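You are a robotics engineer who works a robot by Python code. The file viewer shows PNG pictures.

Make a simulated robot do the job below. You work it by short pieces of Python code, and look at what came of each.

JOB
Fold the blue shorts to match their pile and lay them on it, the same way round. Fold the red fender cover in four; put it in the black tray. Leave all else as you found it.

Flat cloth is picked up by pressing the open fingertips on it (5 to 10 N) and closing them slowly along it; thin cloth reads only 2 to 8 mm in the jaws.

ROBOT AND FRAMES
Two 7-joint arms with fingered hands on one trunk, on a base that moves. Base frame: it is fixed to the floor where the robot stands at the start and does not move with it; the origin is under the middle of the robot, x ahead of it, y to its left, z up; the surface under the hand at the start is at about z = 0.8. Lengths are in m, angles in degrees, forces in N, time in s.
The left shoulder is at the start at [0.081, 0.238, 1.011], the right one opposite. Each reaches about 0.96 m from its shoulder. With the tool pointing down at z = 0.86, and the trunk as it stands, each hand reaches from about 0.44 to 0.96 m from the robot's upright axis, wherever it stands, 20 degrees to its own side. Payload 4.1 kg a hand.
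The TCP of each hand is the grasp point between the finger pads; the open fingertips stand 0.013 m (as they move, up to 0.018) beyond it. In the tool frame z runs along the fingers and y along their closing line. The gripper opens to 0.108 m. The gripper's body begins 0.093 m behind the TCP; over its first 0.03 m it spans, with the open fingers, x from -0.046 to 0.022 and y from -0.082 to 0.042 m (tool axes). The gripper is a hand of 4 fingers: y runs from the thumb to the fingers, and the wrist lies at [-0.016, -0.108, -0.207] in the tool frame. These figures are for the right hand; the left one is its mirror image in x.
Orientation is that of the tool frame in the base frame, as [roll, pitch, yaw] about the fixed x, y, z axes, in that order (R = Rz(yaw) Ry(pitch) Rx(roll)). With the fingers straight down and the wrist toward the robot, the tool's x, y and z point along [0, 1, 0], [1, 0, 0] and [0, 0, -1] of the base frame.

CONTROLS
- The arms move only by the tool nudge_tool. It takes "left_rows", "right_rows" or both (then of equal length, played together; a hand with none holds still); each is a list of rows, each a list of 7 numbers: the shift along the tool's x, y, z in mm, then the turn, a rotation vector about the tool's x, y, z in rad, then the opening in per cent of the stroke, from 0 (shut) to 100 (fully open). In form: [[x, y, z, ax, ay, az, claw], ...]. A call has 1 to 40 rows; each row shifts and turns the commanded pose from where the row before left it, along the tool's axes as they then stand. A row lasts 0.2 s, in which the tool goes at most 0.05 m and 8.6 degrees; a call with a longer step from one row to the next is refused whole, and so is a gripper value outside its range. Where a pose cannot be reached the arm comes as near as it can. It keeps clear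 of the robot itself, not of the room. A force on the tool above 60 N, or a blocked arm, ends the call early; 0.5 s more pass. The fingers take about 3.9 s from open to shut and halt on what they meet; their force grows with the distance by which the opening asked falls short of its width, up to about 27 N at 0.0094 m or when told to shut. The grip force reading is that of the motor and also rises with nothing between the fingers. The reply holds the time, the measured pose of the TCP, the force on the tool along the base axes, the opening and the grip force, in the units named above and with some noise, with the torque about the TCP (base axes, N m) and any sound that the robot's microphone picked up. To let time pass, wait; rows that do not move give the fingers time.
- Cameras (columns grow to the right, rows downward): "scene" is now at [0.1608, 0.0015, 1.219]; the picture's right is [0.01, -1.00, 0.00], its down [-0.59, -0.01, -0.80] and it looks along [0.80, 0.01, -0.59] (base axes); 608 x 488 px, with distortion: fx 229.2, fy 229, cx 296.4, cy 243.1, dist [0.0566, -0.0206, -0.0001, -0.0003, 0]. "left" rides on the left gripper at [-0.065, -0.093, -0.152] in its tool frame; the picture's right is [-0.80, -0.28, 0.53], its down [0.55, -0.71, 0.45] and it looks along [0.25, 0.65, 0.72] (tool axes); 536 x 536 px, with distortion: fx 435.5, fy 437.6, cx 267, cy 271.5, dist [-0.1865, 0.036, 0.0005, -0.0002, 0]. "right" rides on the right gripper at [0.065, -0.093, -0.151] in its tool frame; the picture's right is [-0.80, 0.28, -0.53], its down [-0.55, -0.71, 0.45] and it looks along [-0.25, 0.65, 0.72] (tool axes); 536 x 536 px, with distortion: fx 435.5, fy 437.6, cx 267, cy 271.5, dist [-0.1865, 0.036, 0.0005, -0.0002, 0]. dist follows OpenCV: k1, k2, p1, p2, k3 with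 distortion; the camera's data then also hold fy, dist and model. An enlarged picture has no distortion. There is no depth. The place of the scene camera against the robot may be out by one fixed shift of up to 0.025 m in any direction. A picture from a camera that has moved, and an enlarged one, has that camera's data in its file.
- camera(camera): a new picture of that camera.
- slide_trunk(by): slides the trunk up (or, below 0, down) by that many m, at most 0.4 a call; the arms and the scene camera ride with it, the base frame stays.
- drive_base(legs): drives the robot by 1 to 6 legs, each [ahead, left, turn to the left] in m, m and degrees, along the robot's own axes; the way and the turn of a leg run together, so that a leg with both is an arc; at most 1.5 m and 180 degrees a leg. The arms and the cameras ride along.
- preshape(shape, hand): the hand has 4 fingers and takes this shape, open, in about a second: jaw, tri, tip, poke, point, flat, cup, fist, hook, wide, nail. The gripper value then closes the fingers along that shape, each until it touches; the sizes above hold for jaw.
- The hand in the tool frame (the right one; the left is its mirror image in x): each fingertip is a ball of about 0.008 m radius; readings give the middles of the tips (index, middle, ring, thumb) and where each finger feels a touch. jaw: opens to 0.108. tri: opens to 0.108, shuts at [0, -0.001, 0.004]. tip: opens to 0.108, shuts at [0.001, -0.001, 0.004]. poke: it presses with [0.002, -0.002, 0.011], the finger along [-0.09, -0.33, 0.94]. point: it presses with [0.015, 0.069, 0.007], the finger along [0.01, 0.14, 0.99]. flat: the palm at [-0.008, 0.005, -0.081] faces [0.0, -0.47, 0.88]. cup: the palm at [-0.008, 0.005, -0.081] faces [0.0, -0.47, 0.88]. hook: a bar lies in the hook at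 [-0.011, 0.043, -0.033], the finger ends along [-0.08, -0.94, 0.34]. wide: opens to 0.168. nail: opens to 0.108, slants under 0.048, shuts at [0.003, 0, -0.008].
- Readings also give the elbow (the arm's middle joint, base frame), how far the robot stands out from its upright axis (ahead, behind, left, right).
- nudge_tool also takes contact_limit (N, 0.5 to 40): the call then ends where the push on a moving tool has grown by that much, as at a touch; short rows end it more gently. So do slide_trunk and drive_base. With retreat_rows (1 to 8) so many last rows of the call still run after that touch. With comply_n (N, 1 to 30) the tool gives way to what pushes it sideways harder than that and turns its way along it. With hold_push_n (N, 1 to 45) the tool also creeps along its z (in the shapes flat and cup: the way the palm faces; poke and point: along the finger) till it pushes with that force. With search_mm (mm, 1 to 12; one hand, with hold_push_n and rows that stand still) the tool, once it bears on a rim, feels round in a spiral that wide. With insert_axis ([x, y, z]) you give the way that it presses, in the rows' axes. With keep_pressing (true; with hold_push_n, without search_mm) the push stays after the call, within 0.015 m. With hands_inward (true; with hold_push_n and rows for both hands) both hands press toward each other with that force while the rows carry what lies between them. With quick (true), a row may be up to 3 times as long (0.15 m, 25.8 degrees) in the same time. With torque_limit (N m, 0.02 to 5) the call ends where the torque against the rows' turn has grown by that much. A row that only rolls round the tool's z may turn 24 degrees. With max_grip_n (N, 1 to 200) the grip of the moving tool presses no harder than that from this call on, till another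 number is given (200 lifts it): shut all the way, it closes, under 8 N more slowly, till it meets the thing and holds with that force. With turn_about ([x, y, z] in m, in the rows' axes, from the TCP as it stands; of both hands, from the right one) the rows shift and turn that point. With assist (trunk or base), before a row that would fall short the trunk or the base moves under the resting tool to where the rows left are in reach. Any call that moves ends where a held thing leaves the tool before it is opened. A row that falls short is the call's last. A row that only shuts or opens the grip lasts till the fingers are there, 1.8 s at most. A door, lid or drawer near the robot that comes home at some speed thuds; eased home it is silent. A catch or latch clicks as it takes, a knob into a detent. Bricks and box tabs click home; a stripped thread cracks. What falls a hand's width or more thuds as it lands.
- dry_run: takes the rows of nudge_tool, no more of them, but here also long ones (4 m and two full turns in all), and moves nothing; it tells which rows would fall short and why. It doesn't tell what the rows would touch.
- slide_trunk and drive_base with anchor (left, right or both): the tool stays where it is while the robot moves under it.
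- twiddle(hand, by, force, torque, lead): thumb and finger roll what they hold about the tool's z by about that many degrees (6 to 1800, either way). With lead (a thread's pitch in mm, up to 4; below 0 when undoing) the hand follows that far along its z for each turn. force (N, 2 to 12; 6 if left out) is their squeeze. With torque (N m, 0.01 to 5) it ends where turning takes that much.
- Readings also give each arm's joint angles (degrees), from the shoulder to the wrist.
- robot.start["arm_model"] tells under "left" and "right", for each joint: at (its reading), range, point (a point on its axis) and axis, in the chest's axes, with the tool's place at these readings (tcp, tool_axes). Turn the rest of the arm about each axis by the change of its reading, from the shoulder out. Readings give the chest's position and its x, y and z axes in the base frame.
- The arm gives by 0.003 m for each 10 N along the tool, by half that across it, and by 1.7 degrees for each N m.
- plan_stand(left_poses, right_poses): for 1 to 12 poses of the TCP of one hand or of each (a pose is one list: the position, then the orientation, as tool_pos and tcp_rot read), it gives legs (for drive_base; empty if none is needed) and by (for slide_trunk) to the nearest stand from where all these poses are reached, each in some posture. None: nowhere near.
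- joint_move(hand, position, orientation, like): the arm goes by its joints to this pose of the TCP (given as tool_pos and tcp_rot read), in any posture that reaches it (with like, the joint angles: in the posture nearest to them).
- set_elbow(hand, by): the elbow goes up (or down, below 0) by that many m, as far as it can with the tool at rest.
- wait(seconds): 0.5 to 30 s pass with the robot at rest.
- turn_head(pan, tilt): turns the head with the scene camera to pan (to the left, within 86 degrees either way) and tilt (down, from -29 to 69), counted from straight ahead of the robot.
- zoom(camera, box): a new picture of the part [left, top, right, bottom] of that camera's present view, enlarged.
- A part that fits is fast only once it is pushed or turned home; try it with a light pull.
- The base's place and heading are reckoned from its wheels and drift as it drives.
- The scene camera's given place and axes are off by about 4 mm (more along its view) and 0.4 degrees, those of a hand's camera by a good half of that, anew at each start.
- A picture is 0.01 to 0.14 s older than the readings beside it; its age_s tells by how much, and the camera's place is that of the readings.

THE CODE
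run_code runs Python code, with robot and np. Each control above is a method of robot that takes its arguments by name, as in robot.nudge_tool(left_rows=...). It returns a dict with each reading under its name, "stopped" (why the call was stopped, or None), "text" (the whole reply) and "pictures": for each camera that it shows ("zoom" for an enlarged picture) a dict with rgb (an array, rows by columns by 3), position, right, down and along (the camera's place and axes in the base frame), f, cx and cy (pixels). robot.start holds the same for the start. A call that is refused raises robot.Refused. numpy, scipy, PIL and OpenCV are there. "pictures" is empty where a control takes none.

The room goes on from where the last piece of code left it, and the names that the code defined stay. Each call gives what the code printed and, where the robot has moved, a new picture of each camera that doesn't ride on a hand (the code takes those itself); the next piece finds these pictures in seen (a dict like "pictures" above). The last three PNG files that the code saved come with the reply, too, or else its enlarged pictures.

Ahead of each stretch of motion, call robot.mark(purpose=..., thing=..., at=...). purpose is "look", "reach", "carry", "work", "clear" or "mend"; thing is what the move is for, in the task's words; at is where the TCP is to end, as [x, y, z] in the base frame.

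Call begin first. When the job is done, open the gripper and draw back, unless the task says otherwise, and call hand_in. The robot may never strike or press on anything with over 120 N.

Request:
begin()

```text
The code runs in /workdir/runs/start0.
t: 0.0
left_tool_pos: [0.5388, 0.4061, 0.9377]
left_tcp_rot: [-179.9, 0.0, 90.1]
left_force: [0.0, 0.0, 0.0]
left_ft_torque: [0.0, 0.0, 0.0]
left_grip_width: 0.1078
left_gripper_force: 0.0
left_shape: jaw
left_fingertips: [[-0.0093, 0.0612, 0.0034], [0.0106, 0.0611, 0.0041], [0.0283, 0.062, -0.0002], [0.0072, -0.061, 0.0014]]
left_joint angles: [29.2, 72.4, 2.4, 131.0, 69.7, -98.4, 45.9]
left_elbow: [0.214, 0.591, 0.937]
right_tool_pos: [0.6575, -0.1489, 1.0138]
right_tcp_rot: [-179.9, 0.0, 90.0]
right_force: [0.0, 0.0, 0.0]
right_ft_torque: [0.0, 0.0, 0.0]
right_grip_width: 0.1078
right_gripper_force: 0.0
right_shape: jaw
right_fingertips: [[0.0089, 0.061, 0.0035], [-0.01, 0.0621, 0.0042], [-0.0281, 0.0619, 0.0005], [-0.0064, -0.0607, 0.0019]]
right_joint angles: [91.7, 58.1, -55.3, 91.4, -106.6, 89.5, -128.6]
right_elbow: [0.398, -0.445, 1.123]
trunk travel left (down, up): [-0.515, 0.425]
robot x, y, heading: [0.0012, 0.0035, -0.0]
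stands out: [0.74, 0.29, 0.68, 0.52]
chest position: [0.002, 0.0004, 1.0086]
chest axes: [[1.0, -0.0001, -0.0019], [0.0001, 1.0, -0.0004], [0.0019, 0.0004, 1.0]]
head pan, tilt: [0.5, 36.3]
at 0 s; pictures: scene
```

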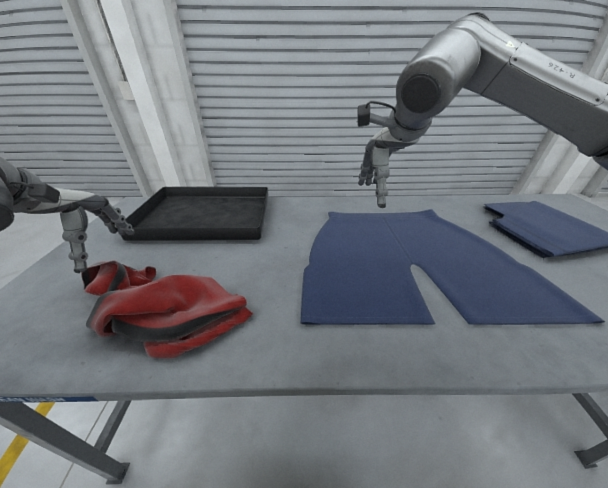

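```python
import json
print(robot.start.keys())
for k,v in robot.start.items():
    if k not in('pictures','text'): print(k, v)
p=robot.start['pictures']['scene']
print({k:v for k,v in p.items() if k!='rgb'})
from PIL import Image
r=robot.zoom(camera='scene',box=[440,160,608,300]); Image.fromarray(r['pictures']['zoom']['rgb']).save('z1.png')
print({k:v for k,v in r['pictures']['zoom'].items() if k!='rgb'}, r['pictures']['zoom']['rgb'].shape)
r=robot.zoom(camera='scene',box=[280,160,608,360]); Image.fromarray(r['pictures']['zoom']['rgb']).save('z2.png')
r=robot.zoom(camera='scene',box=[60,220,280,390]); Image.fromarray(r['pictures']['zoom']['rgb']).save('z3.png')
```

```text
dict_keys(['stopped', 'text', 't', 'left_tool_pos', 'left_tcp_rot', 'left_force', 'left_ft_torque', 'left_grip_width', 'left_gripper_force', 'left_shape', 'left_fingertips', 'left_joint angles', 'left_elbow', 'right_tool_pos', 'right_tcp_rot', 'right_force', 'right_ft_torque', 'right_grip_width', 'right_gripper_force', 'right_shape', 'right_fingertips', 'right_joint angles', 'right_elbow', 'trunk travel left (down, up)', 'robot x, y, heading', 'stands out', 'chest position', 'chest axes', 'head pan, tilt', 'pictures', 'arm_model'])
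stopped None
t 0.0
left_tool_pos [0.5388, 0.4061, 0.9377]
left_tcp_rot [-179.9, 0.0, 90.1]
left_force [0.0, 0.0, 0.0]
left_ft_torque [0.0, 0.0, 0.0]
left_grip_width 0.1078
left_gripper_force 0.0
left_shape jaw
left_fingertips [[-0.0093, 0.0612, 0.0034], [0.0106, 0.0611, 0.0041], [0.0283, 0.062, -0.0002], [0.0072, -0.061, 0.0014]]
left_joint angles [29.2, 72.4, 2.4, 131.0, 69.7, -98.4, 45.9]
left_elbow [0.214, 0.591, 0.937]
right_tool_pos [0.6575, -0.1489, 1.0138]
right_tcp_rot [-179.9, 0.0, 90.0]
right_force [0.0, 0.0, 0.0]
right_ft_torque [0.0, 0.0, 0.0]
right_grip_width 0.1078
right_gripper_force 0.0
right_shape jaw
right_fingertips [[0.0089, 0.061, 0.0035], [-0.01, 0.0621, 0.0042], [-0.0281, 0.0619, 0.0005], [-0.0064, -0.0607, 0.0019]]
right_joint angles [91.7, 58.1, -55.3, 91.4, -106.6, 89.5, -128.6]
right_elbow [0.398, -0.445, 1.123]
trunk travel left (down, up) [-0.515, 0.425]
robot x, y, heading [0.0012, 0.0035, -0.0]
stands out [0.74, 0.29, 0.68, 0.52]
chest position [0.002, 0.0004, 1.0086]
chest axes [[1.0, -0.0001, -0.0019], [0.0001, 1.0, -0.0004], [0.0019, 0.0004, 1.0]]
head pan, tilt [0.5, 36.3]
arm_model {'left': {'at': [29.19, 72.38, 2.36, 130.99, 69.69, -98.42, 45.89], 'range': [[-66.0, 170.0], [-23.0, 147.0], [-147.0, 147.0], [2.0, 144.0], [-164.0, 164.0], [-115.0, 115.0], [-172.0, 172.0]], 'point': [[0.0681, 0.1652, -0.0002], [0.0787, 0.238, 0.0024], [0.1107, 0.345, -0.0243], [0.2124, 0.5906, -0.0708], [0.2856, 0.5351, -0.0098], [0.4266, 0.4213, 0.1378], [0.4598, 0.4214, 0.094]], 'axis': [[0.0006, -0.9552, -0.2959], [0.8721, -0.1443, 0.4675], [-0.2789, -0.9317, 0.2326], [0.4376, -0.3389, -0.8329], [-0.4624, 0.7096, -0.5316], [-0.5714, -0.6969, -0.4334], [-0.603, -0.0017, 0.7977]], 'slides': [False, False, False, False, False, False, False], 'tcp': [0.5352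, 0.4054, -0.069], 'tool_axes': [[-0.002, 1.0, 0.0006], [1.0, 0.002, 0.0015], [0.0015, 0.0006, -1.0]]}, 'right': {'at': [91.66, 58.05, -55.34, 91.42, -106.56, 89.51, -128.56], 'range': [[-66.0, 170.0], [-23.0, 147.0], [-147.0, 147.0], [2.0, 144.0], [-164.0, 164.0], [-115.0, 115.0], [-172.0, 172.0]], 'point': [[0.0681, -0.1661, -0.0004], [0.0898, -0.2331, 0.021], [0.1766, -0.3041, 0.0457], [0.3955, -0.4458, 0.1153], [0.4727, -0.3821, 0.1615], [0.5448, -0.166, 0.2138], [0.578, -0.1659, 0.1699]], 'axis': [[-0.0006, -0.9555, 0.2951], [0.0307, -0.295, -0.955], [0.7555, -0.6187, 0.2154], [-0.3974, -0.1715, 0.9015], [0.5019, 0.7818, 0.37], [-0.6231, 0.6235, -0.4722], [0.6041, 0.0002, -0.7969]], 'slides': [False, False, False, False, False, False, False], 'tcp': [0.6536, -0.1497, 0.0071], 'tool_axes': [[0.0001, 1.0, 0.0003], [1.0, -0.0001, 0.0029], [0.0029, 0.0003, -1.0]]}}
{'position': array([0.1608, 0.0015, 1.219 ]), 'right': array([ 8.8e-03, -1.0e+00,  4.0e-04]), 'down': array([-0.5934, -0.0056, -0.8049]), 'along': array([ 0.8048,  0.0069, -0.5935]), 'f': 229.2, 'cx': 296.4, 'cy': 243.1, 'fy': 229.0, 'dist': array([ 0.0566, -0.0206, -0.0001, -0.0003,  0.    ]), 'model': 'radial', 'age_s': 0.028}
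{'position': array([0.1608, 0.0015, 1.219 ]), 'right': array([ 8.8e-03, -1.0e+00,  4.0e-04]), 'down': array([-0.5934, -0.0056, -0.8049]), 'along': array([ 0.8048,  0.0069, -0.5935]), 'f': 813.3, 'cx': -480.3, 'cy': 288.4, 'age_s': 0.028} (486, 608, 3)
at 0 s; pictures: z1.png, z2.png, z3.png
```

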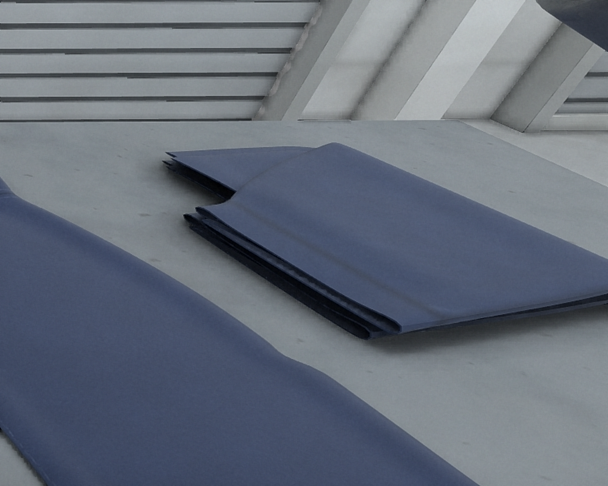

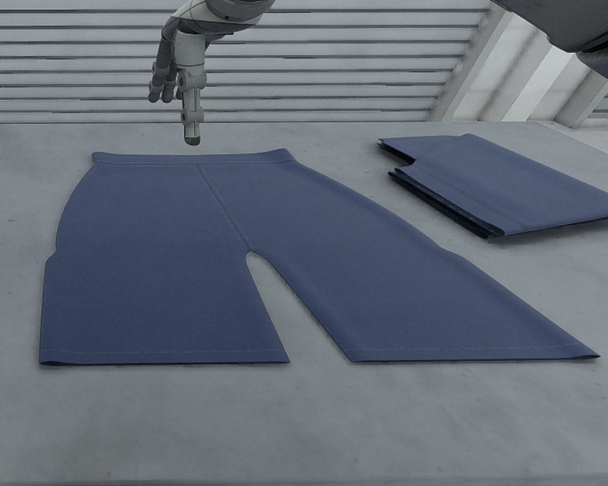

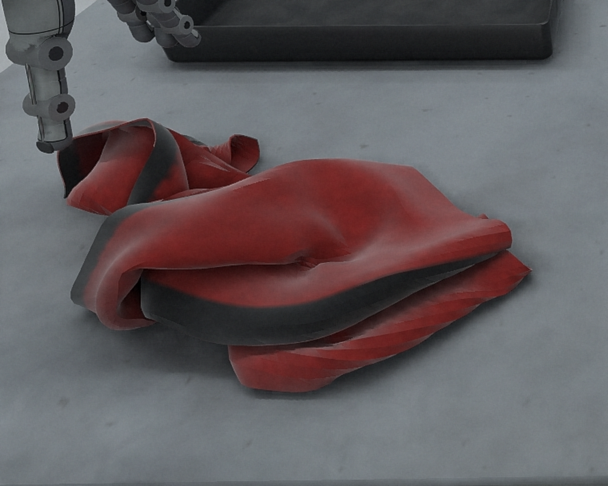

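```python
import cv2
from scipy.spatial.transform import Rotation as Rot
def Kd(p):
    K=np.array([[p['f'],0,p['cx']],[0,p.get('fy',p['f']),p['cy']],[0,0,1.]])
    d=np.array(p.get('dist',np.zeros(5)),float)
    return K,d
def Rc(p): return np.array([p['right'],p['down'],p['along']],float)
def ray(p,u,v):
    K,d=Kd(p)
    x=cv2.undistortPointsIter(np.array([[[u,v]]],float),K,d,None,None,(3,100,1e-9))[0,0]
    r=Rc(p).T@np.array([x[0],x[1],1.]); return r/np.linalg.norm(r)
def px2z(p,u,v,z=0.8):
    r=ray(p,u,v); o=np.array(p['position']); return o+r*(z-o[2])/r[2]
def proj(p,P):
    P=np.atleast_2d(np.array(P,float)); K,d=Kd(p)
    c=(P-np.array(p['position']))@Rc(p).T
    x=c[:,0]/c[:,2]; y=c[:,1]/c[:,2]; r2=x*x+y*y
    k=1+d[0]*r2+d[1]*r2**2+d[4]*r2**3
    xd=x*k+2*d[2]*x*y+d[3]*(r2+2*x*x); yd=y*k+d[2]*(r2+2*y*y)+2*d[3]*x*y
    uv=np.stack([K[0,0]*xd+K[0,2],K[1,1]*yd+K[1,2]],1)
    uv[(c[:,2]<=0.01)|(r2>3.2)]=-1e4
    return uv
def top(p,xr,yr,z=0.8,s=1000,grid=0.05,name=None,gain=1.0):
    # top-down: image up=+x, left=+y
    H=int((xr[1]-xr[0])*s); W=int((yr[1]-yr[0])*s)
    X=xr[1]-(np.arange(H)+.5)/s; Y=yr[1]-(np.arange(W)+.5)/s
    XX,YY=np.meshgrid(X,Y,indexing='ij')
    uv=proj(p,np.stack([XX.ravel(),YY.ravel(),np.full(XX.size,z)],1)).reshape(H,W,2).astype(np.float32)
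    im=cv2.remap(p['rgb'],uv[...,0],uv[...,1],cv2.INTER_CUBIC)
    im=np.clip(im.astype(float)*gain,0,255).astype(np.uint8)
    if grid:
        ov=im.copy()
        for x in np.arange(np.ceil(xr[0]/grid)*grid,xr[1],grid):
            r=int((xr[1]-x)*s); cv2.line(ov,(0,r),(W,r),(255,255,0),1)
        for y in np.arange(np.ceil(yr[0]/grid)*grid,yr[1],grid):
            c=int((yr[1]-y)*s); cv2.line(ov,(c,0),(c,H),(255,255,0),1)
        im=cv2.addWeighted(im,0.8,ov,0.2,0)
        for x in np.arange(np.ceil(xr[0]/grid)*grid,xr[1],grid):
            r=int((xr[1]-x)*s); cv2.putText(im,'%.2f'%x,(0,r),0,0.35,(255,255,0),1)
        for i,y in enumerate(np.arange(np.ceil(yr[0]/grid)*grid,yr[1],grid)):
            c=int((yr[1]-y)*s); cv2.putText(im,'%.2f'%y,(c-14,10+10*(i%2)),0,0.35,(255,255,0),1)
    if name: Image.fromarray(im).save(name)
    return im
def cam(c): return robot.camera(camera=c)['pictures'][c]
def zoom(c,box): return robot.zoom(camera=c,box=box)['pictures']['zoom']
def save(p,n,gain=1.0): Image.fromarray(np.clip(p['rgb']*float(gain),0,255).astype(np.uint8)).save(n)
s0=cam('scene')
top(s0,(0.25,1.25),(-1.1,0.8),s=650,grid=0.1,name='t.png',gain=1.3)
L=cam('left'); R_=cam('right'); save(L,'l.png'); save(R_,'r.png')
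```

```text
at 0 s; pictures: t.png, l.png, r.png
```

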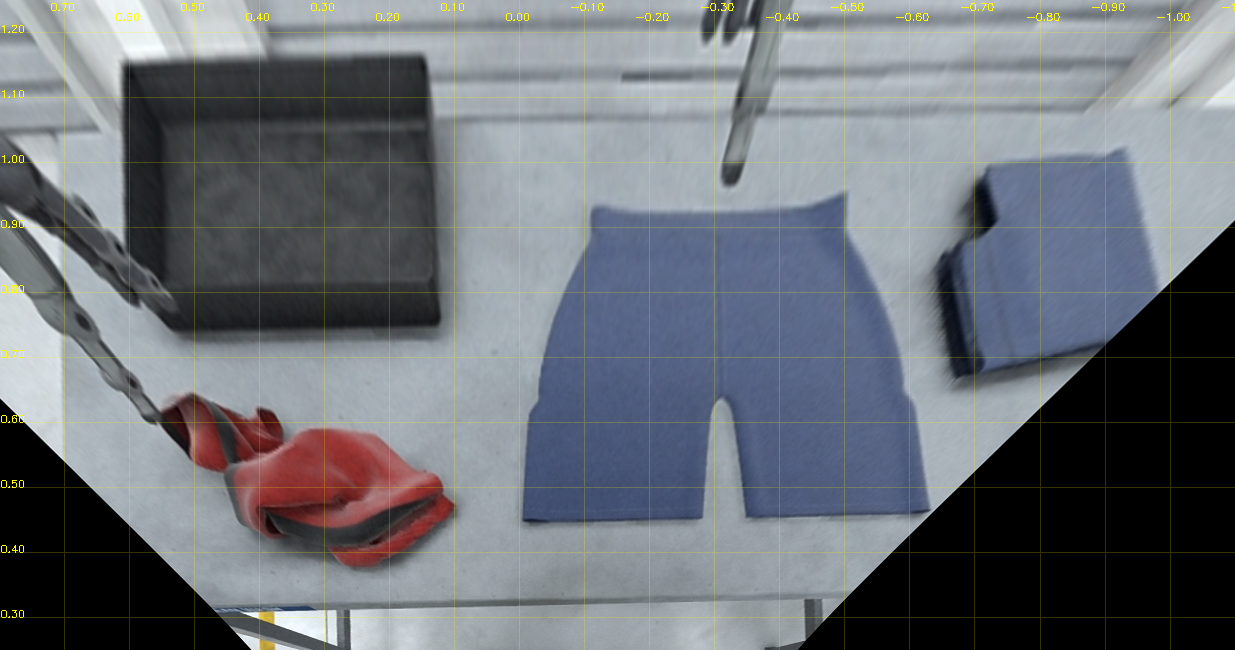

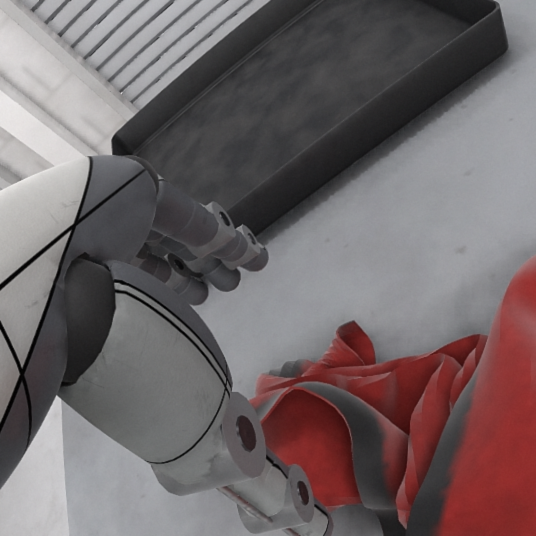

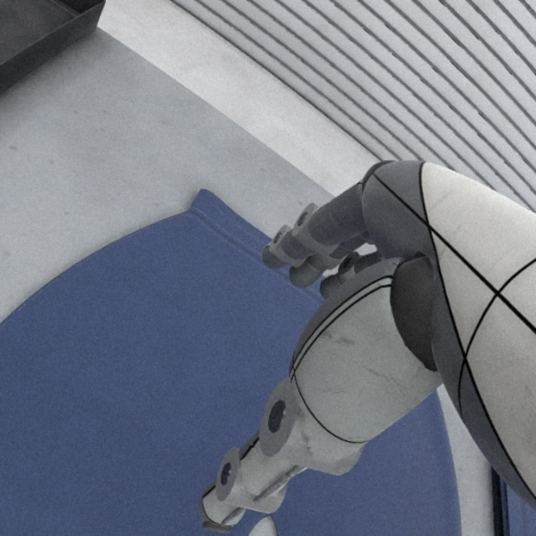

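```python
robot.mark(purpose='look',thing='pile of blue shorts',at=[0.6575,-0.1489,1.0138])
r=robot.turn_head(pan=-42,tilt=32)
print(r['text'])
s1=cam('scene')
top(s1,(0.3,1.2),(-1.2,0.05),s=900,grid=0.1,name='t.png',gain=1.3)
c=proj(s1,[0.83,-0.8,0.81])[0]; print(c)
z=zoom('scene',[int(c[0]-75),int(c[1]-60),int(c[0]+75),int(c[1]+60)]); save(z,'z1.png',1.5)
```

```text
t: 1.5
left_tool_pos: [0.5388, 0.4065, 0.9374]
left_tcp_rot: [-179.8, 0.0, 90.1]
left_force: [0.2, -0.7, -1.1]
left_ft_torque: [0.12, -0.1, 0.04]
left_grip_width: 0.1078
left_gripper_force: 0.0
left_shape: jaw
left_fingertips: [[-0.0093, 0.0612, 0.0034], [0.0106, 0.0611, 0.0041], [0.0283, 0.062, -0.0002], [0.0072, -0.061, 0.0014]]
left_joint angles: [29.1, 72.4, 2.4, 130.9, 69.7, -98.4, 45.8]
left_elbow: [0.214, 0.591, 0.937]
right_tool_pos: [0.6575, -0.1485, 1.0137]
right_tcp_rot: [-179.9, 0.1, 90.0]
right_force: [-0.2, 0.3, 0.1]
right_ft_torque: [-0.02, -0.02, -0.02]
right_grip_width: 0.1078
right_gripper_force: 0.1
right_shape: jaw
right_fingertips: [[0.0089, 0.061, 0.0035], [-0.01, 0.0621, 0.0042], [-0.0281, 0.0619, 0.0005], [-0.0064, -0.0607, 0.0019]]
right_joint angles: [91.7, 58.0, -55.4, 91.4, -106.6, 89.6, -128.6]
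right_elbow: [0.398, -0.445, 1.123]
trunk travel left (down, up): [-0.515, 0.425]
robot x, y, heading: [0.0012, 0.0035, -0.0]
stands out: [0.74, 0.29, 0.68, 0.52]
chest position: [0.0019, 0.0004, 1.0086]
chest axes: [[1.0, -0.0001, -0.0019], [0.0001, 1.0, -0.0004], [0.0019, 0.0004, 1.0]]
head pan, tilt: [-42.0, 32.0]
[312.08259902 204.98056569]
at 1 s; pictures: scene, t.png, z1.png
```

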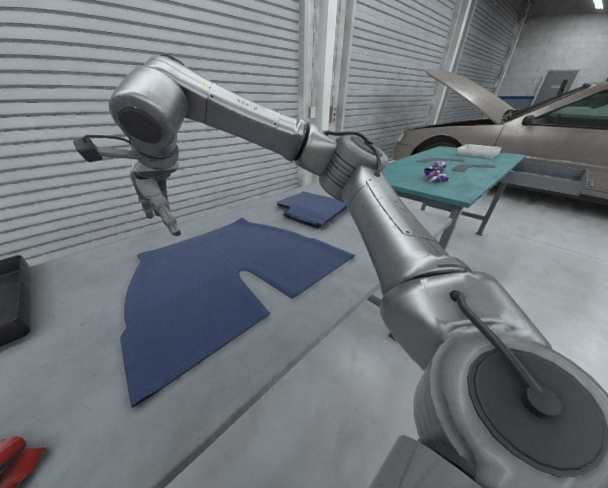

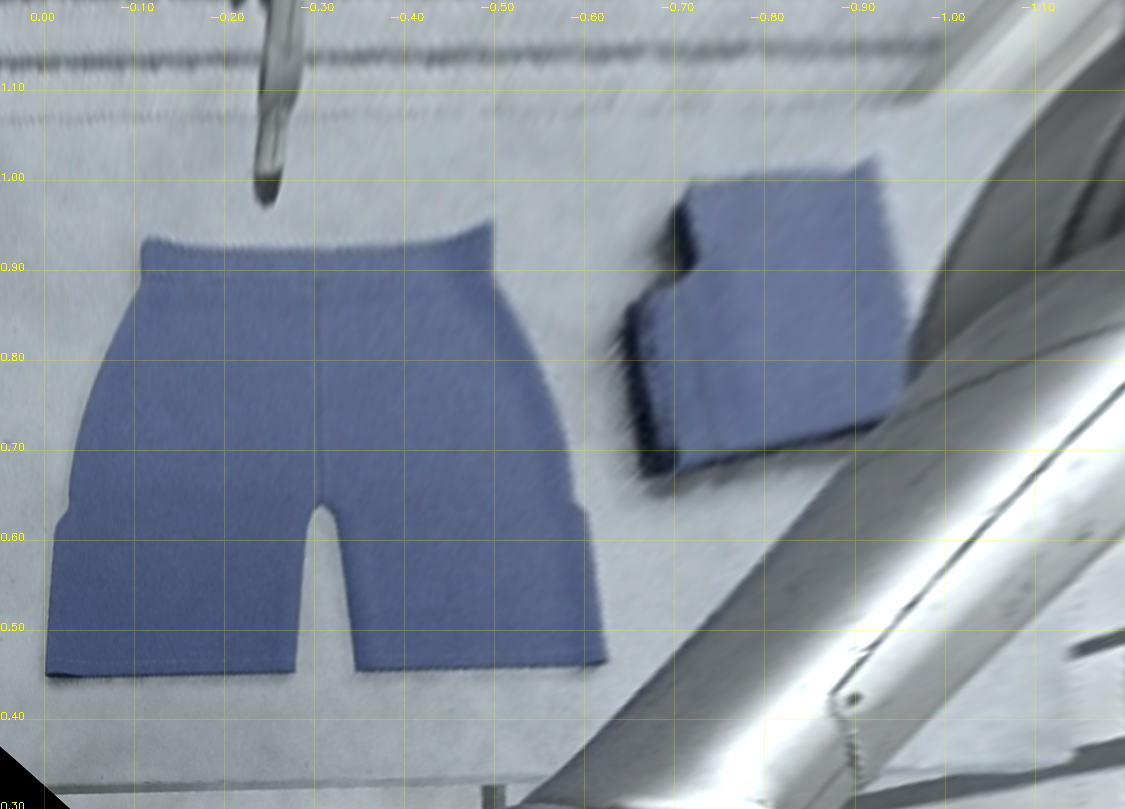

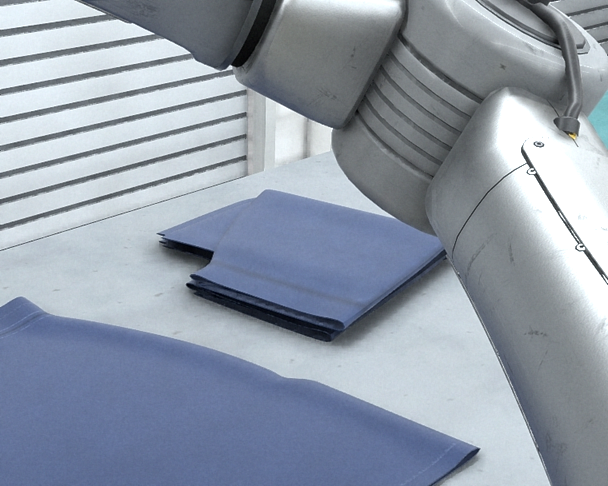

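```python
st=r
def RR(rpy): return Rot.from_euler('xyz',rpy,degrees=True).as_matrix()
def tips(st,h): return np.array(st[h+'_tool_pos'])+np.array(st[h+'_fingertips'])@RR(st[h+'_tcp_rot']).T
def overlay(p,P,name,sc=1,gain=1.0,rad=None):
    im=np.clip(p['rgb']*float(gain),0,255).astype(np.uint8).copy()
    if sc!=1: im=cv2.resize(im,None,fx=sc,fy=sc,interpolation=cv2.INTER_CUBIC)
    P=np.atleast_2d(P)
    for q,(u,v) in zip(P,proj(p,P)):
        if u<-1000: continue
        c=(int(round((u+.5)*sc-.5)),int(round((v+.5)*sc-.5)))
        cv2.circle(im,c,2,(0,255,0),-1)
        if rad: cv2.circle(im,c,int(rad*p['f']*sc/((q-p['position'])@np.array(p['along']))),(0,255,0),1)
    Image.fromarray(im).save(name); return im
c=proj(s1,tips(st,'right')).mean(0); print(c)
z=zoom('scene',[int(c[0]-45),int(c[1]-40),int(c[0]+45),int(c[1]+32)])
overlay(z,tips(st,'right'),'z1.png',rad=0.008)
top(R_,(0.4,1.1),(-0.7,0.2),s=1000,grid=0.05,name='t.png',gain=1.3)
c=proj(s1,[0.83,-0.8,0.81])[0]
z=zoom('scene',[int(c[0]-42),int(c[1]-30),int(c[0]+42),int(c[1]+37)]); save(z,'z2.png',1.8); zp=z
```

```text
[155.12072557 214.02802439]
at 1 s; pictures: z1.png, t.png, z2.png
```

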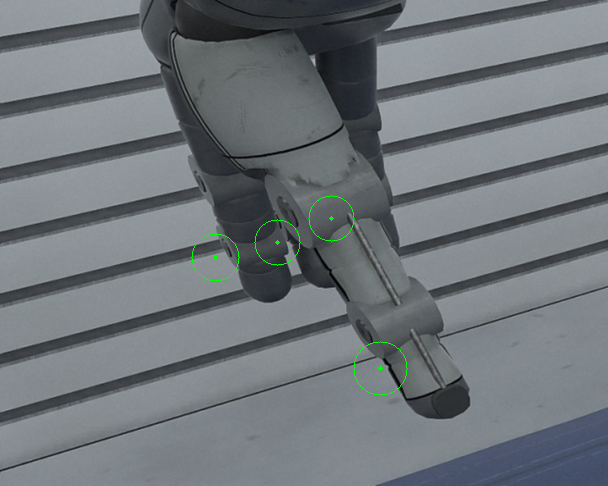

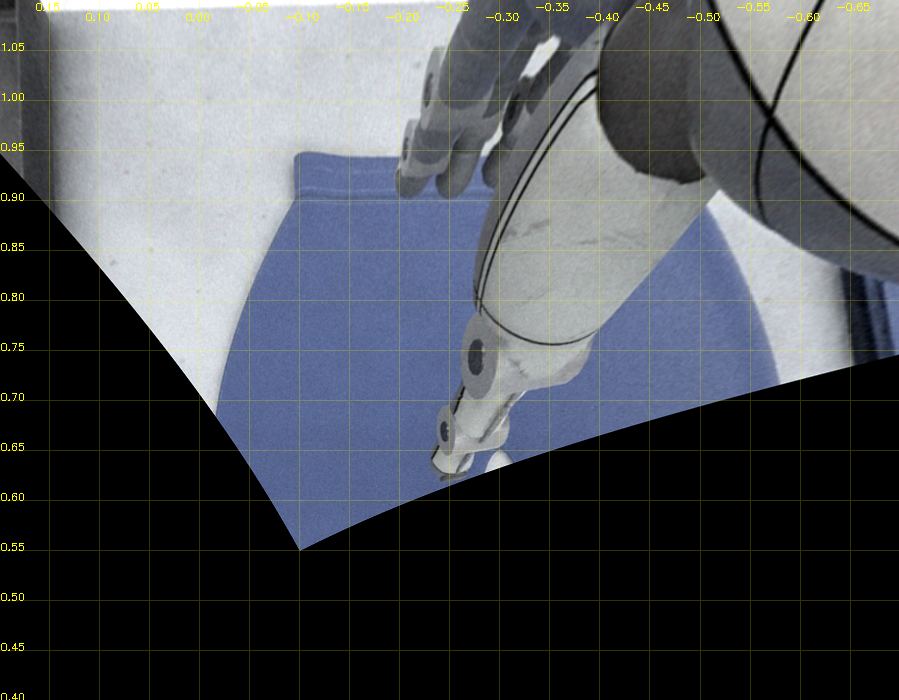

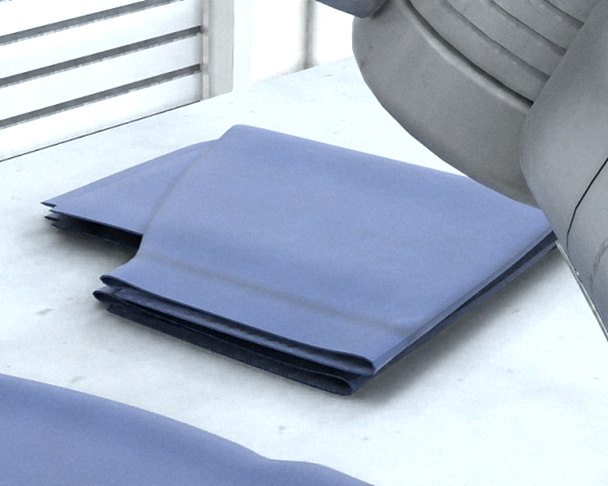

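```python
from scipy.optimize import least_squares
AM=robot.start['arm_model']
def fk(h,q):
    m=AM[h]; R=np.eye(3); t=np.zeros(3); pts=[]
    for i in range(7):
        a=np.array(m['axis'][i]); a=a/np.linalg.norm(a); p=np.array(m['point'][i])
        pts.append(R@p+t)
        Ri=Rot.from_rotvec(a*np.radians(q[i]-m['at'][i])).as_matrix()
        t=R@(p-Ri@p)+t; R=R@Ri
    return R@np.array(m['tcp'])+t, R@np.array(m['tool_axes']).T, np.array(pts)
for h in('left','right'):
    P,Rr,pts=fk(h,AM[h]['at']); print(h,P,np.linalg.norm(pts[3]-pts[1]),np.linalg.norm(pts[5]-pts[3]), Rr.T@(pts[5]-P), Rr.T@np.array(AM[h]['axis'][6]))
for n,(u,v) in dict(legL=(115,478),legR=(590,460)).items(): print(n,px2z(s0,u,v,0))
for n,(u,v) in dict(teal1=(438,255),teal2=(480,233),foot=(392,337)).items(): print(n,px2z(s1,u,v,0))
print(px2z(zp,470,62,0.8),px2z(zp,385,50,0.8))
print([ (u,v,px2z(s1,u,v,0.8).round(3)) for u,v in [(160,487),(300,357),(378,286)]])
```

```text
left [ 0.5352  0.4054 -0.069 ] 0.3841362909176898 0.34359582360674873 [ 0.01624128 -0.108258   -0.20695336] [-1.5380000e-05 -6.0180685e-01 -7.9860552e-01]
right [ 0.6536 -0.1497  0.0071] 0.38416958494914716 0.3320855010385126 [-0.01624887 -0.10819894 -0.20702041] [2.1340000e-05 6.0178897e-01 7.9865195e-01]
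legL [0.3467303  0.67117373 0.        ]
legR [ 0.39711259 -1.14312196  0.        ]
teal1 [ 0.56866337 -2.21806401  0.        ]
teal2 [ 0.44221958 -2.96929035  0.        ]
foot [ 0.40932142 -1.10174119  0.        ]
[ 0.99957192 -1.1681188   0.8       ] [ 1.06949308 -1.13980087  0.8       ]
[(160, 487, array([ 0.321, -0.007,  0.8  ])), (300, 357, array([ 0.327, -0.257,  0.8  ])), (378, 286, array([ 0.334, -0.549,  0.8  ]))]
at 1 s; pictures: none, as the robot has not moved
```

```python
robot.mark(purpose='look',thing='blue shorts',at=[0.6575,-0.1489,1.2338])
r=robot.slide_trunk(by=0.22)
r=robot.turn_head(pan=-15,tilt=60); st=r
print(r['text'])
s2=cam('scene'); print({k:v for k,v in s2.items() if k!='rgb'})
top(s2,(0.25,1.2),(-1.2,0.75),s=650,grid=0.1,name='t.png',gain=1.3)
L2=cam('left'); R2=cam('right'); save(L2,'l.png'); save(R2,'r.png')
```

```text
t: 6.1
left_tool_pos: [0.539, 0.4059, 1.1574]
left_tcp_rot: [-179.8, 0.0, 90.1]
left_force: [0.2, 0.4, 0.3]
left_ft_torque: [-0.22, -0.05, -0.03]
left_grip_width: 0.1078
left_gripper_force: 0.0
left_shape: jaw
left_fingertips: [[-0.0093, 0.0612, 0.0034], [0.0106, 0.0611, 0.0041], [0.0283, 0.062, -0.0002], [0.0072, -0.061, 0.0014]]
left_joint angles: [29.3, 72.5, 2.3, 131.0, 69.9, -98.5, 46.0]
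left_elbow: [0.215, 0.591, 1.157]
right_tool_pos: [0.6578, -0.149, 1.2338]
right_tcp_rot: [-179.9, 0.1, 90.0]
right_force: [-1.1, 0.5, 0.9]
right_ft_torque: [-0.01, -0.04, -0.05]
right_grip_width: 0.1078
right_gripper_force: 0.1
right_shape: jaw
right_fingertips: [[0.0089, 0.061, 0.0035], [-0.01, 0.0621, 0.0042], [-0.0281, 0.0619, 0.0005], [-0.0064, -0.0607, 0.0019]]
right_joint angles: [91.9, 58.1, -55.5, 91.3, -106.3, 89.5, -128.6]
right_elbow: [0.397, -0.445, 1.343]
trunk travel left (down, up): [-0.735, 0.205]
robot x, y, heading: [0.0012, 0.0035, -0.0]
stands out: [0.74, 0.29, 0.68, 0.52]
chest position: [0.0024, 0.0005, 1.2274]
chest axes: [[1.0, -0.0001, -0.0019], [0.0001, 1.0, -0.0004], [0.0019, 0.0004, 1.0]]
head pan, tilt: [-15.1, 60.0]
{'position': array([ 0.1297, -0.0202,  1.3983]), 'right': array([-2.604e-01, -9.655e-01,  9.000e-04]), 'down': array([-0.8373,  0.2253, -0.4982]), 'along': array([ 0.4808, -0.1305, -0.867 ]), 'f': 229.2, 'cx': 296.4, 'cy': 243.1, 'fy': 229.0, 'dist': array([ 0.0566, -0.0206, -0.0001, -0.0003,  0.    ]), 'model': 'radial', 'age_s': 0.04}
at 6 s; pictures: scene, t.png, l.png, r.png
```

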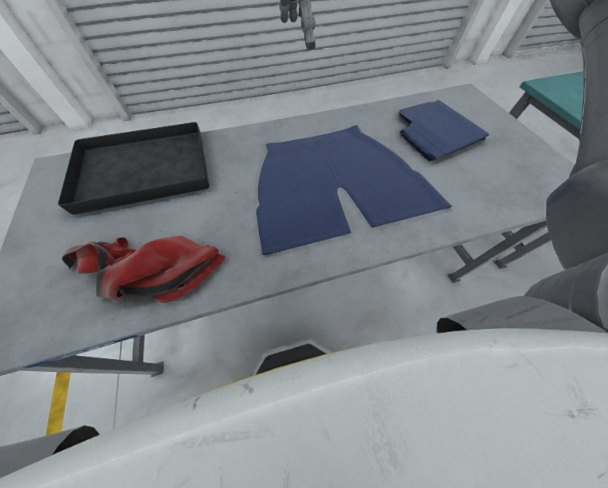

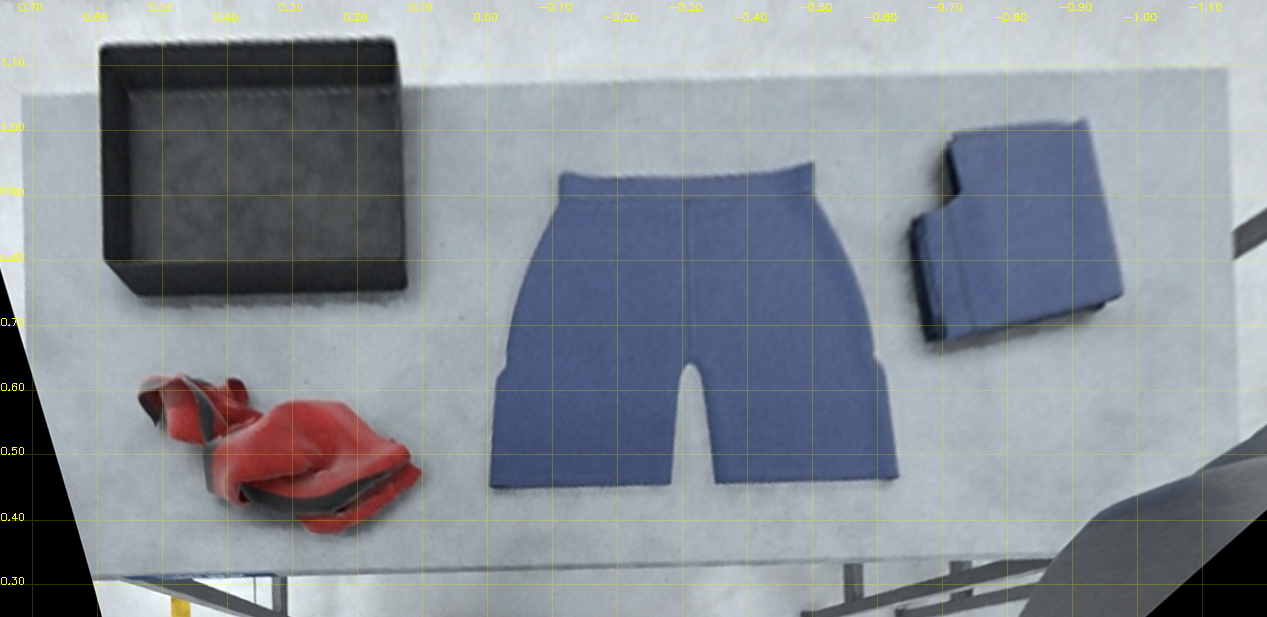

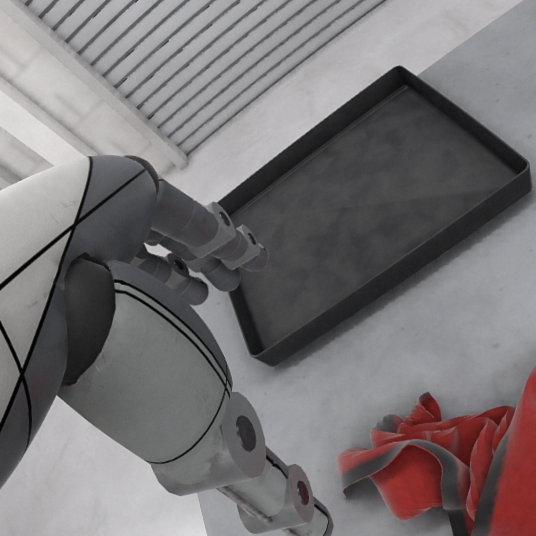

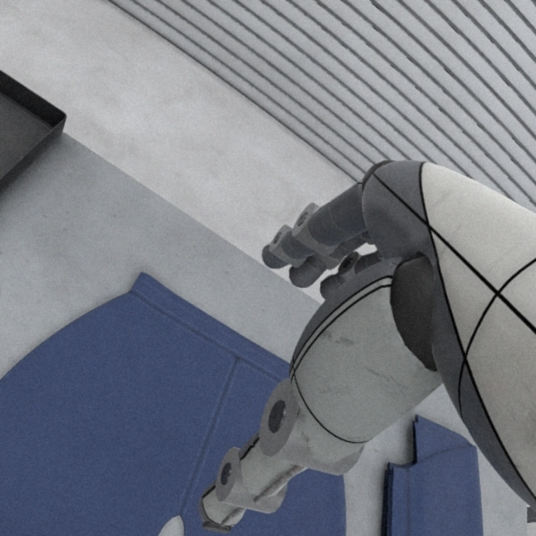

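```python
def zat(c,p,P,w=50,h=40):
    u,v=proj(p,P)[0]; H,W=p['rgb'].shape[:2]
    l=int(np.clip(u-w,0,W-2*w)); t=int(np.clip(v-h,0,H-2*h))
    return zoom(c,[l,t,l+2*w,t+2*h])
zA=zat('scene',s2,tips(st,'right').mean(0),50,40); overlay(zA,tips(st,'right'),'z1.png',rad=0.008)
zB=zat('scene',s2,[0.83,-0.82,0.81],55,44); save(zB,'z2.png',1.5)
zC=zat('scene',s2,[0.65,-0.32,0.8],110,88); save(zC,'z3.png',1.5)
```

```text
at 6 s; pictures: z1.png, z2.png, z3.png
```

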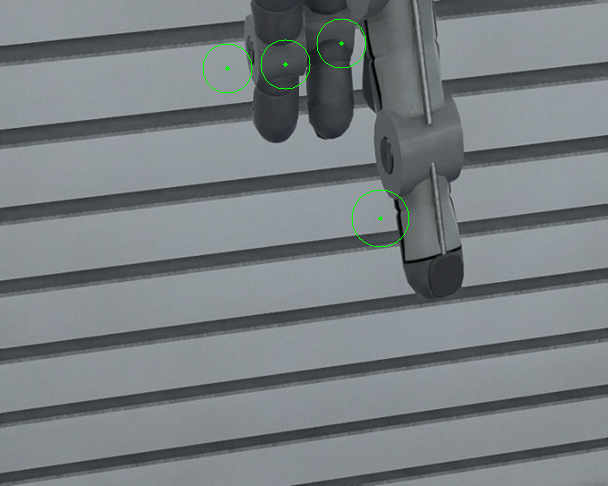

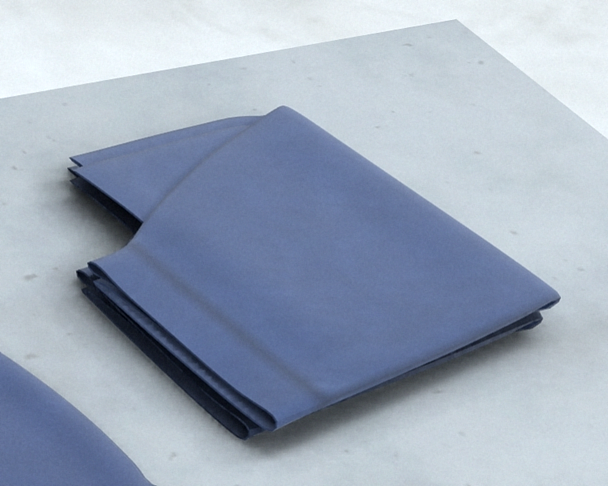

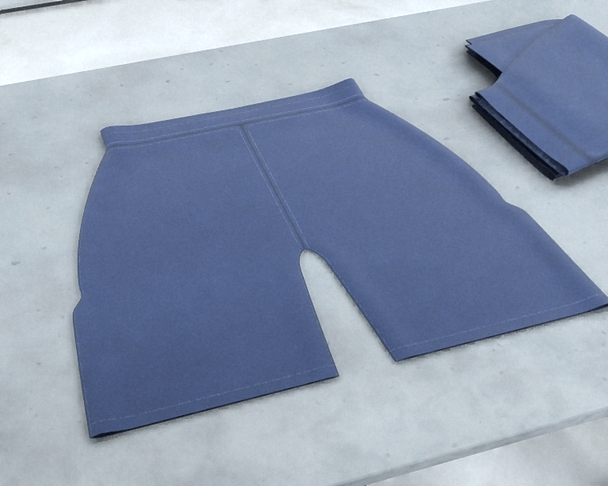

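```python
zD=zoom('right',[100,230,300,430]); save(zD,'z1.png',1.5)
zE=zoom('right',[340,386,490,536]); save(zE,'z2.png',1.5)
zF=zat('scene',s2,[0.9,0.35,0.82],90,72); save(zF,'z3.png',1.8)
print(zD['rgb'].shape)
```

```text
(536, 536, 3)
at 6 s; pictures: z1.png, z2.png, z3.png
```

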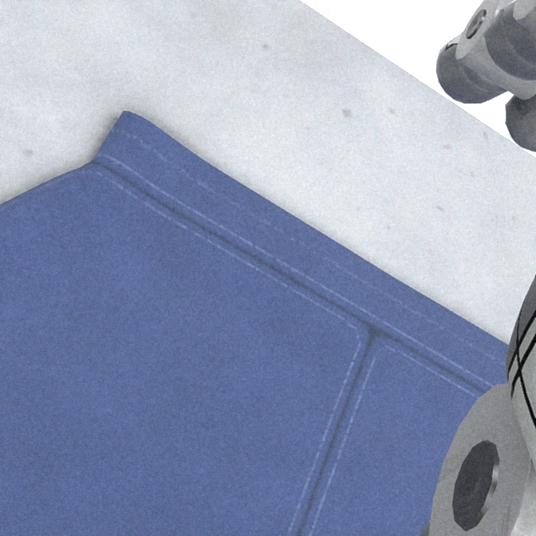

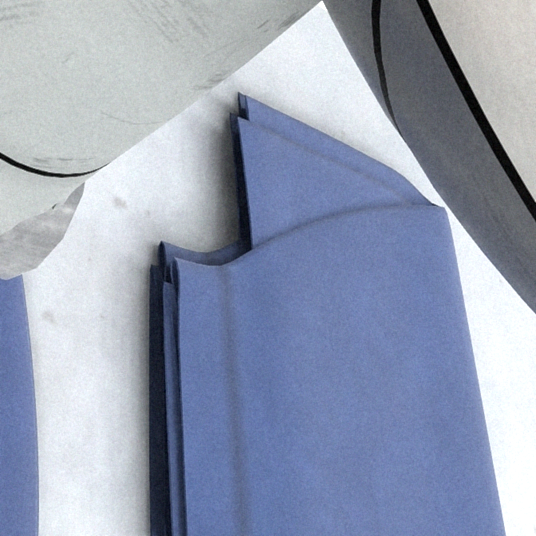

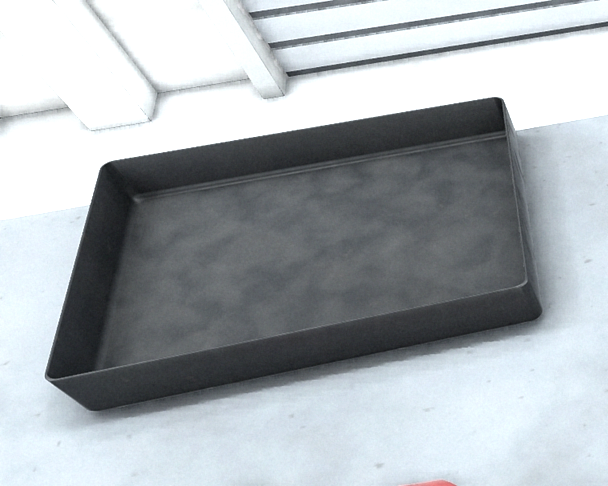

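```python
def shifted(p,d,rv=None):
    q=dict(p); q['position']=np.array(p['position'])+d
    if rv is not None:
        Rn=Rot.from_rotvec(rv).as_matrix()@Rc(p); q['right'],q['down'],q['along']=Rn
    return q
obs={ # name: list of (pic,is_scene,u,v)
'waistL':[(zC,1,101,129),(zD,0,126,110),(R_,0,203,189),(s0,1,329,212)],
'seamT':[(zC,1,241,125),(zD,0,374,334)],
'crotch':[(zC,1,305,249),(R2,0,179,516),(R_,0,268,516),(s0,1,413.5,264)],
'pileWout':[(zB,1,89,263),(zE,0,175,258),(zp,1,101,277)],
'pileHem':[(zB,1,69,158),(zE,0,239,92),(zp,1,41,203)],
'pileFoldOut':[(zB,1,284,106),(zE,0,444,207),(zp,1,238,125)],
'trayFR':[(zF,1,502,97),(L2,0,400,66),(R2,0,66,115)],
'trayNR':[(zF,1,527,284),(L2,0,529,162),(L,0,498,3)],
'trayNL':[(zF,1,45,377),(L2,0,252,356)],
'trayNRb':[(zF,1,542,317),(L2,0,531,191),(L,0,508,49)],
}
names=list(obs)
T1=tips(robot.start,'right'); T2=tips(st,'right')
def res(x):
    d=x[:3]; rv=x[3:6]; out=list(rv/0.007)
    for i,n in enumerate(names):
        P=x[6+3*i:9+3*i]
        for p,sc,u,v in obs[n]:
            q=shifted(p,d,rv) if sc else p
            e=(proj(q,P)[0]-[u,v])/p['f']; out+=list(e/0.004)
    for P,(u,v) in [(T2[0],(275,118)),(T2[1],(330,114)),(T2[3],(433,268))]:
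        out+=list((proj(shifted(zA,d,rv),P)[0]-[u,v])/zA['f']/0.004)
    return np.array(out)
x0=np.r_[np.zeros(6),np.concatenate([px2z(obs[n][0][0],*obs[n][0][2:],0.81) for n in names])]
sol=least_squares(res,x0); x=sol.x
print('shift',x[:3].round(4),'rot',np.degrees(x[3:6]).round(2),'rms',np.sqrt((sol.fun**2).mean()))
for i,n in enumerate(names): print(n,x[6+3*i:9+3*i].round(3))
print(sol.fun.round(1))
SH=x[:3].copy(); SRV=x[3:6].copy()
```

```text
shift [-0.0031  0.0137  0.0122] rot [-0.11  0.37 -0.04] rms 0.44572553332416387
waistL [ 0.939 -0.096  0.806]
seamT [ 0.9   -0.295  0.802]
crotch [ 0.651 -0.301  0.798]
pileWout [ 0.861 -0.639  0.819]
pileHem [ 0.995 -0.694  0.812]
pileFoldOut [ 1.002 -0.885  0.821]
trayFR [1.07  0.148 0.854]
trayNR [0.757 0.14  0.858]
trayNL [0.736 0.555 0.869]
trayNRb [0.753 0.143 0.811]
[-0.3  0.9 -0.1  0.4  0.2  0.2  0.3 -0.1 -0.4 -0.3  0.   0.2 -0.  -0.1
 -0.1 -0.   0.2  0.1  0.4  0.7  0.  -1.1  0.3 -0.4 -0.5 -0.1  0.1  0.5
  0.2 -0.7 -0.2  0.5  0.2  0.2  0.4 -0.4 -0.4 -0.1  0.1  0.5  0.2  0.4
 -0.  -1.1 -0.8 -0.5  1.   0.2 -0.8 -0.4  0.7  0.3 -0.1 -0.2  0.5  0.1
 -0.4 -0.4  0.6  0.1 -0.8  0.   0.2  0.5 -0.1  0.7 -0.2 -0.2 -0.2]
at 6 s; pictures: none, as the robot has not moved
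```

```python
def fix(p):
    return shifted(p,SH,SRV)
def scene(): return fix(cam('scene'))
def szoom(P,w=60,h=None):
    p=cam('scene'); h=h or int(w*0.8); return fix(zat('scene',fix(p),P,w,h))
zc=fix(zC)
for n,(u,v) in dict(wL=(101,130),wR=(353,79),hemLo=(90,437),hemLi=(339,376),hemRi=(394,361),crotch=(305,249),notchL=(75,313),notchR=(524,210)).items(): print(n,px2z(zc,u,v,0.802).round(3))
zG=szoom([0.47,-0.58,0.8],45); save(zG,'z1.png',1.5)
zb=fix(zB)
for n,(u,v,z) in dict(Wout=(89,263,.822),Wc=(275,428,.822),Fc=(560,297,.822),Fo=(284,106,.822),hem=(69,158,.813),low_Wc=(246,439,0.806)).items(): print(n,px2z(zb,u,v,z).round(3))
top(fix(s2),(0.35,1.1),(-1.05,0.1),s=1000,grid=0.05,name='t.png',gain=1.3)
```

```text
wL [ 0.944 -0.095  0.802]
wR [ 0.959 -0.493  0.802]
hemLo [0.455 0.014 0.802]
hemLi [ 0.458 -0.27   0.802]
hemRi [ 0.461 -0.338  0.802]
crotch [ 0.648 -0.3    0.802]
notchL [ 0.623 -0.     0.802]
notchR [ 0.637 -0.602  0.802]
Wout [ 0.855 -0.637  0.822]
Wc [ 0.665 -0.672  0.822]
Fc [ 0.732 -0.939  0.822]
Fo [ 0.997 -0.883  0.822]
hem [ 0.991 -0.694  0.813]
low_Wc [ 0.675 -0.665  0.806]
at 6 s; pictures: z1.png, t.png
```

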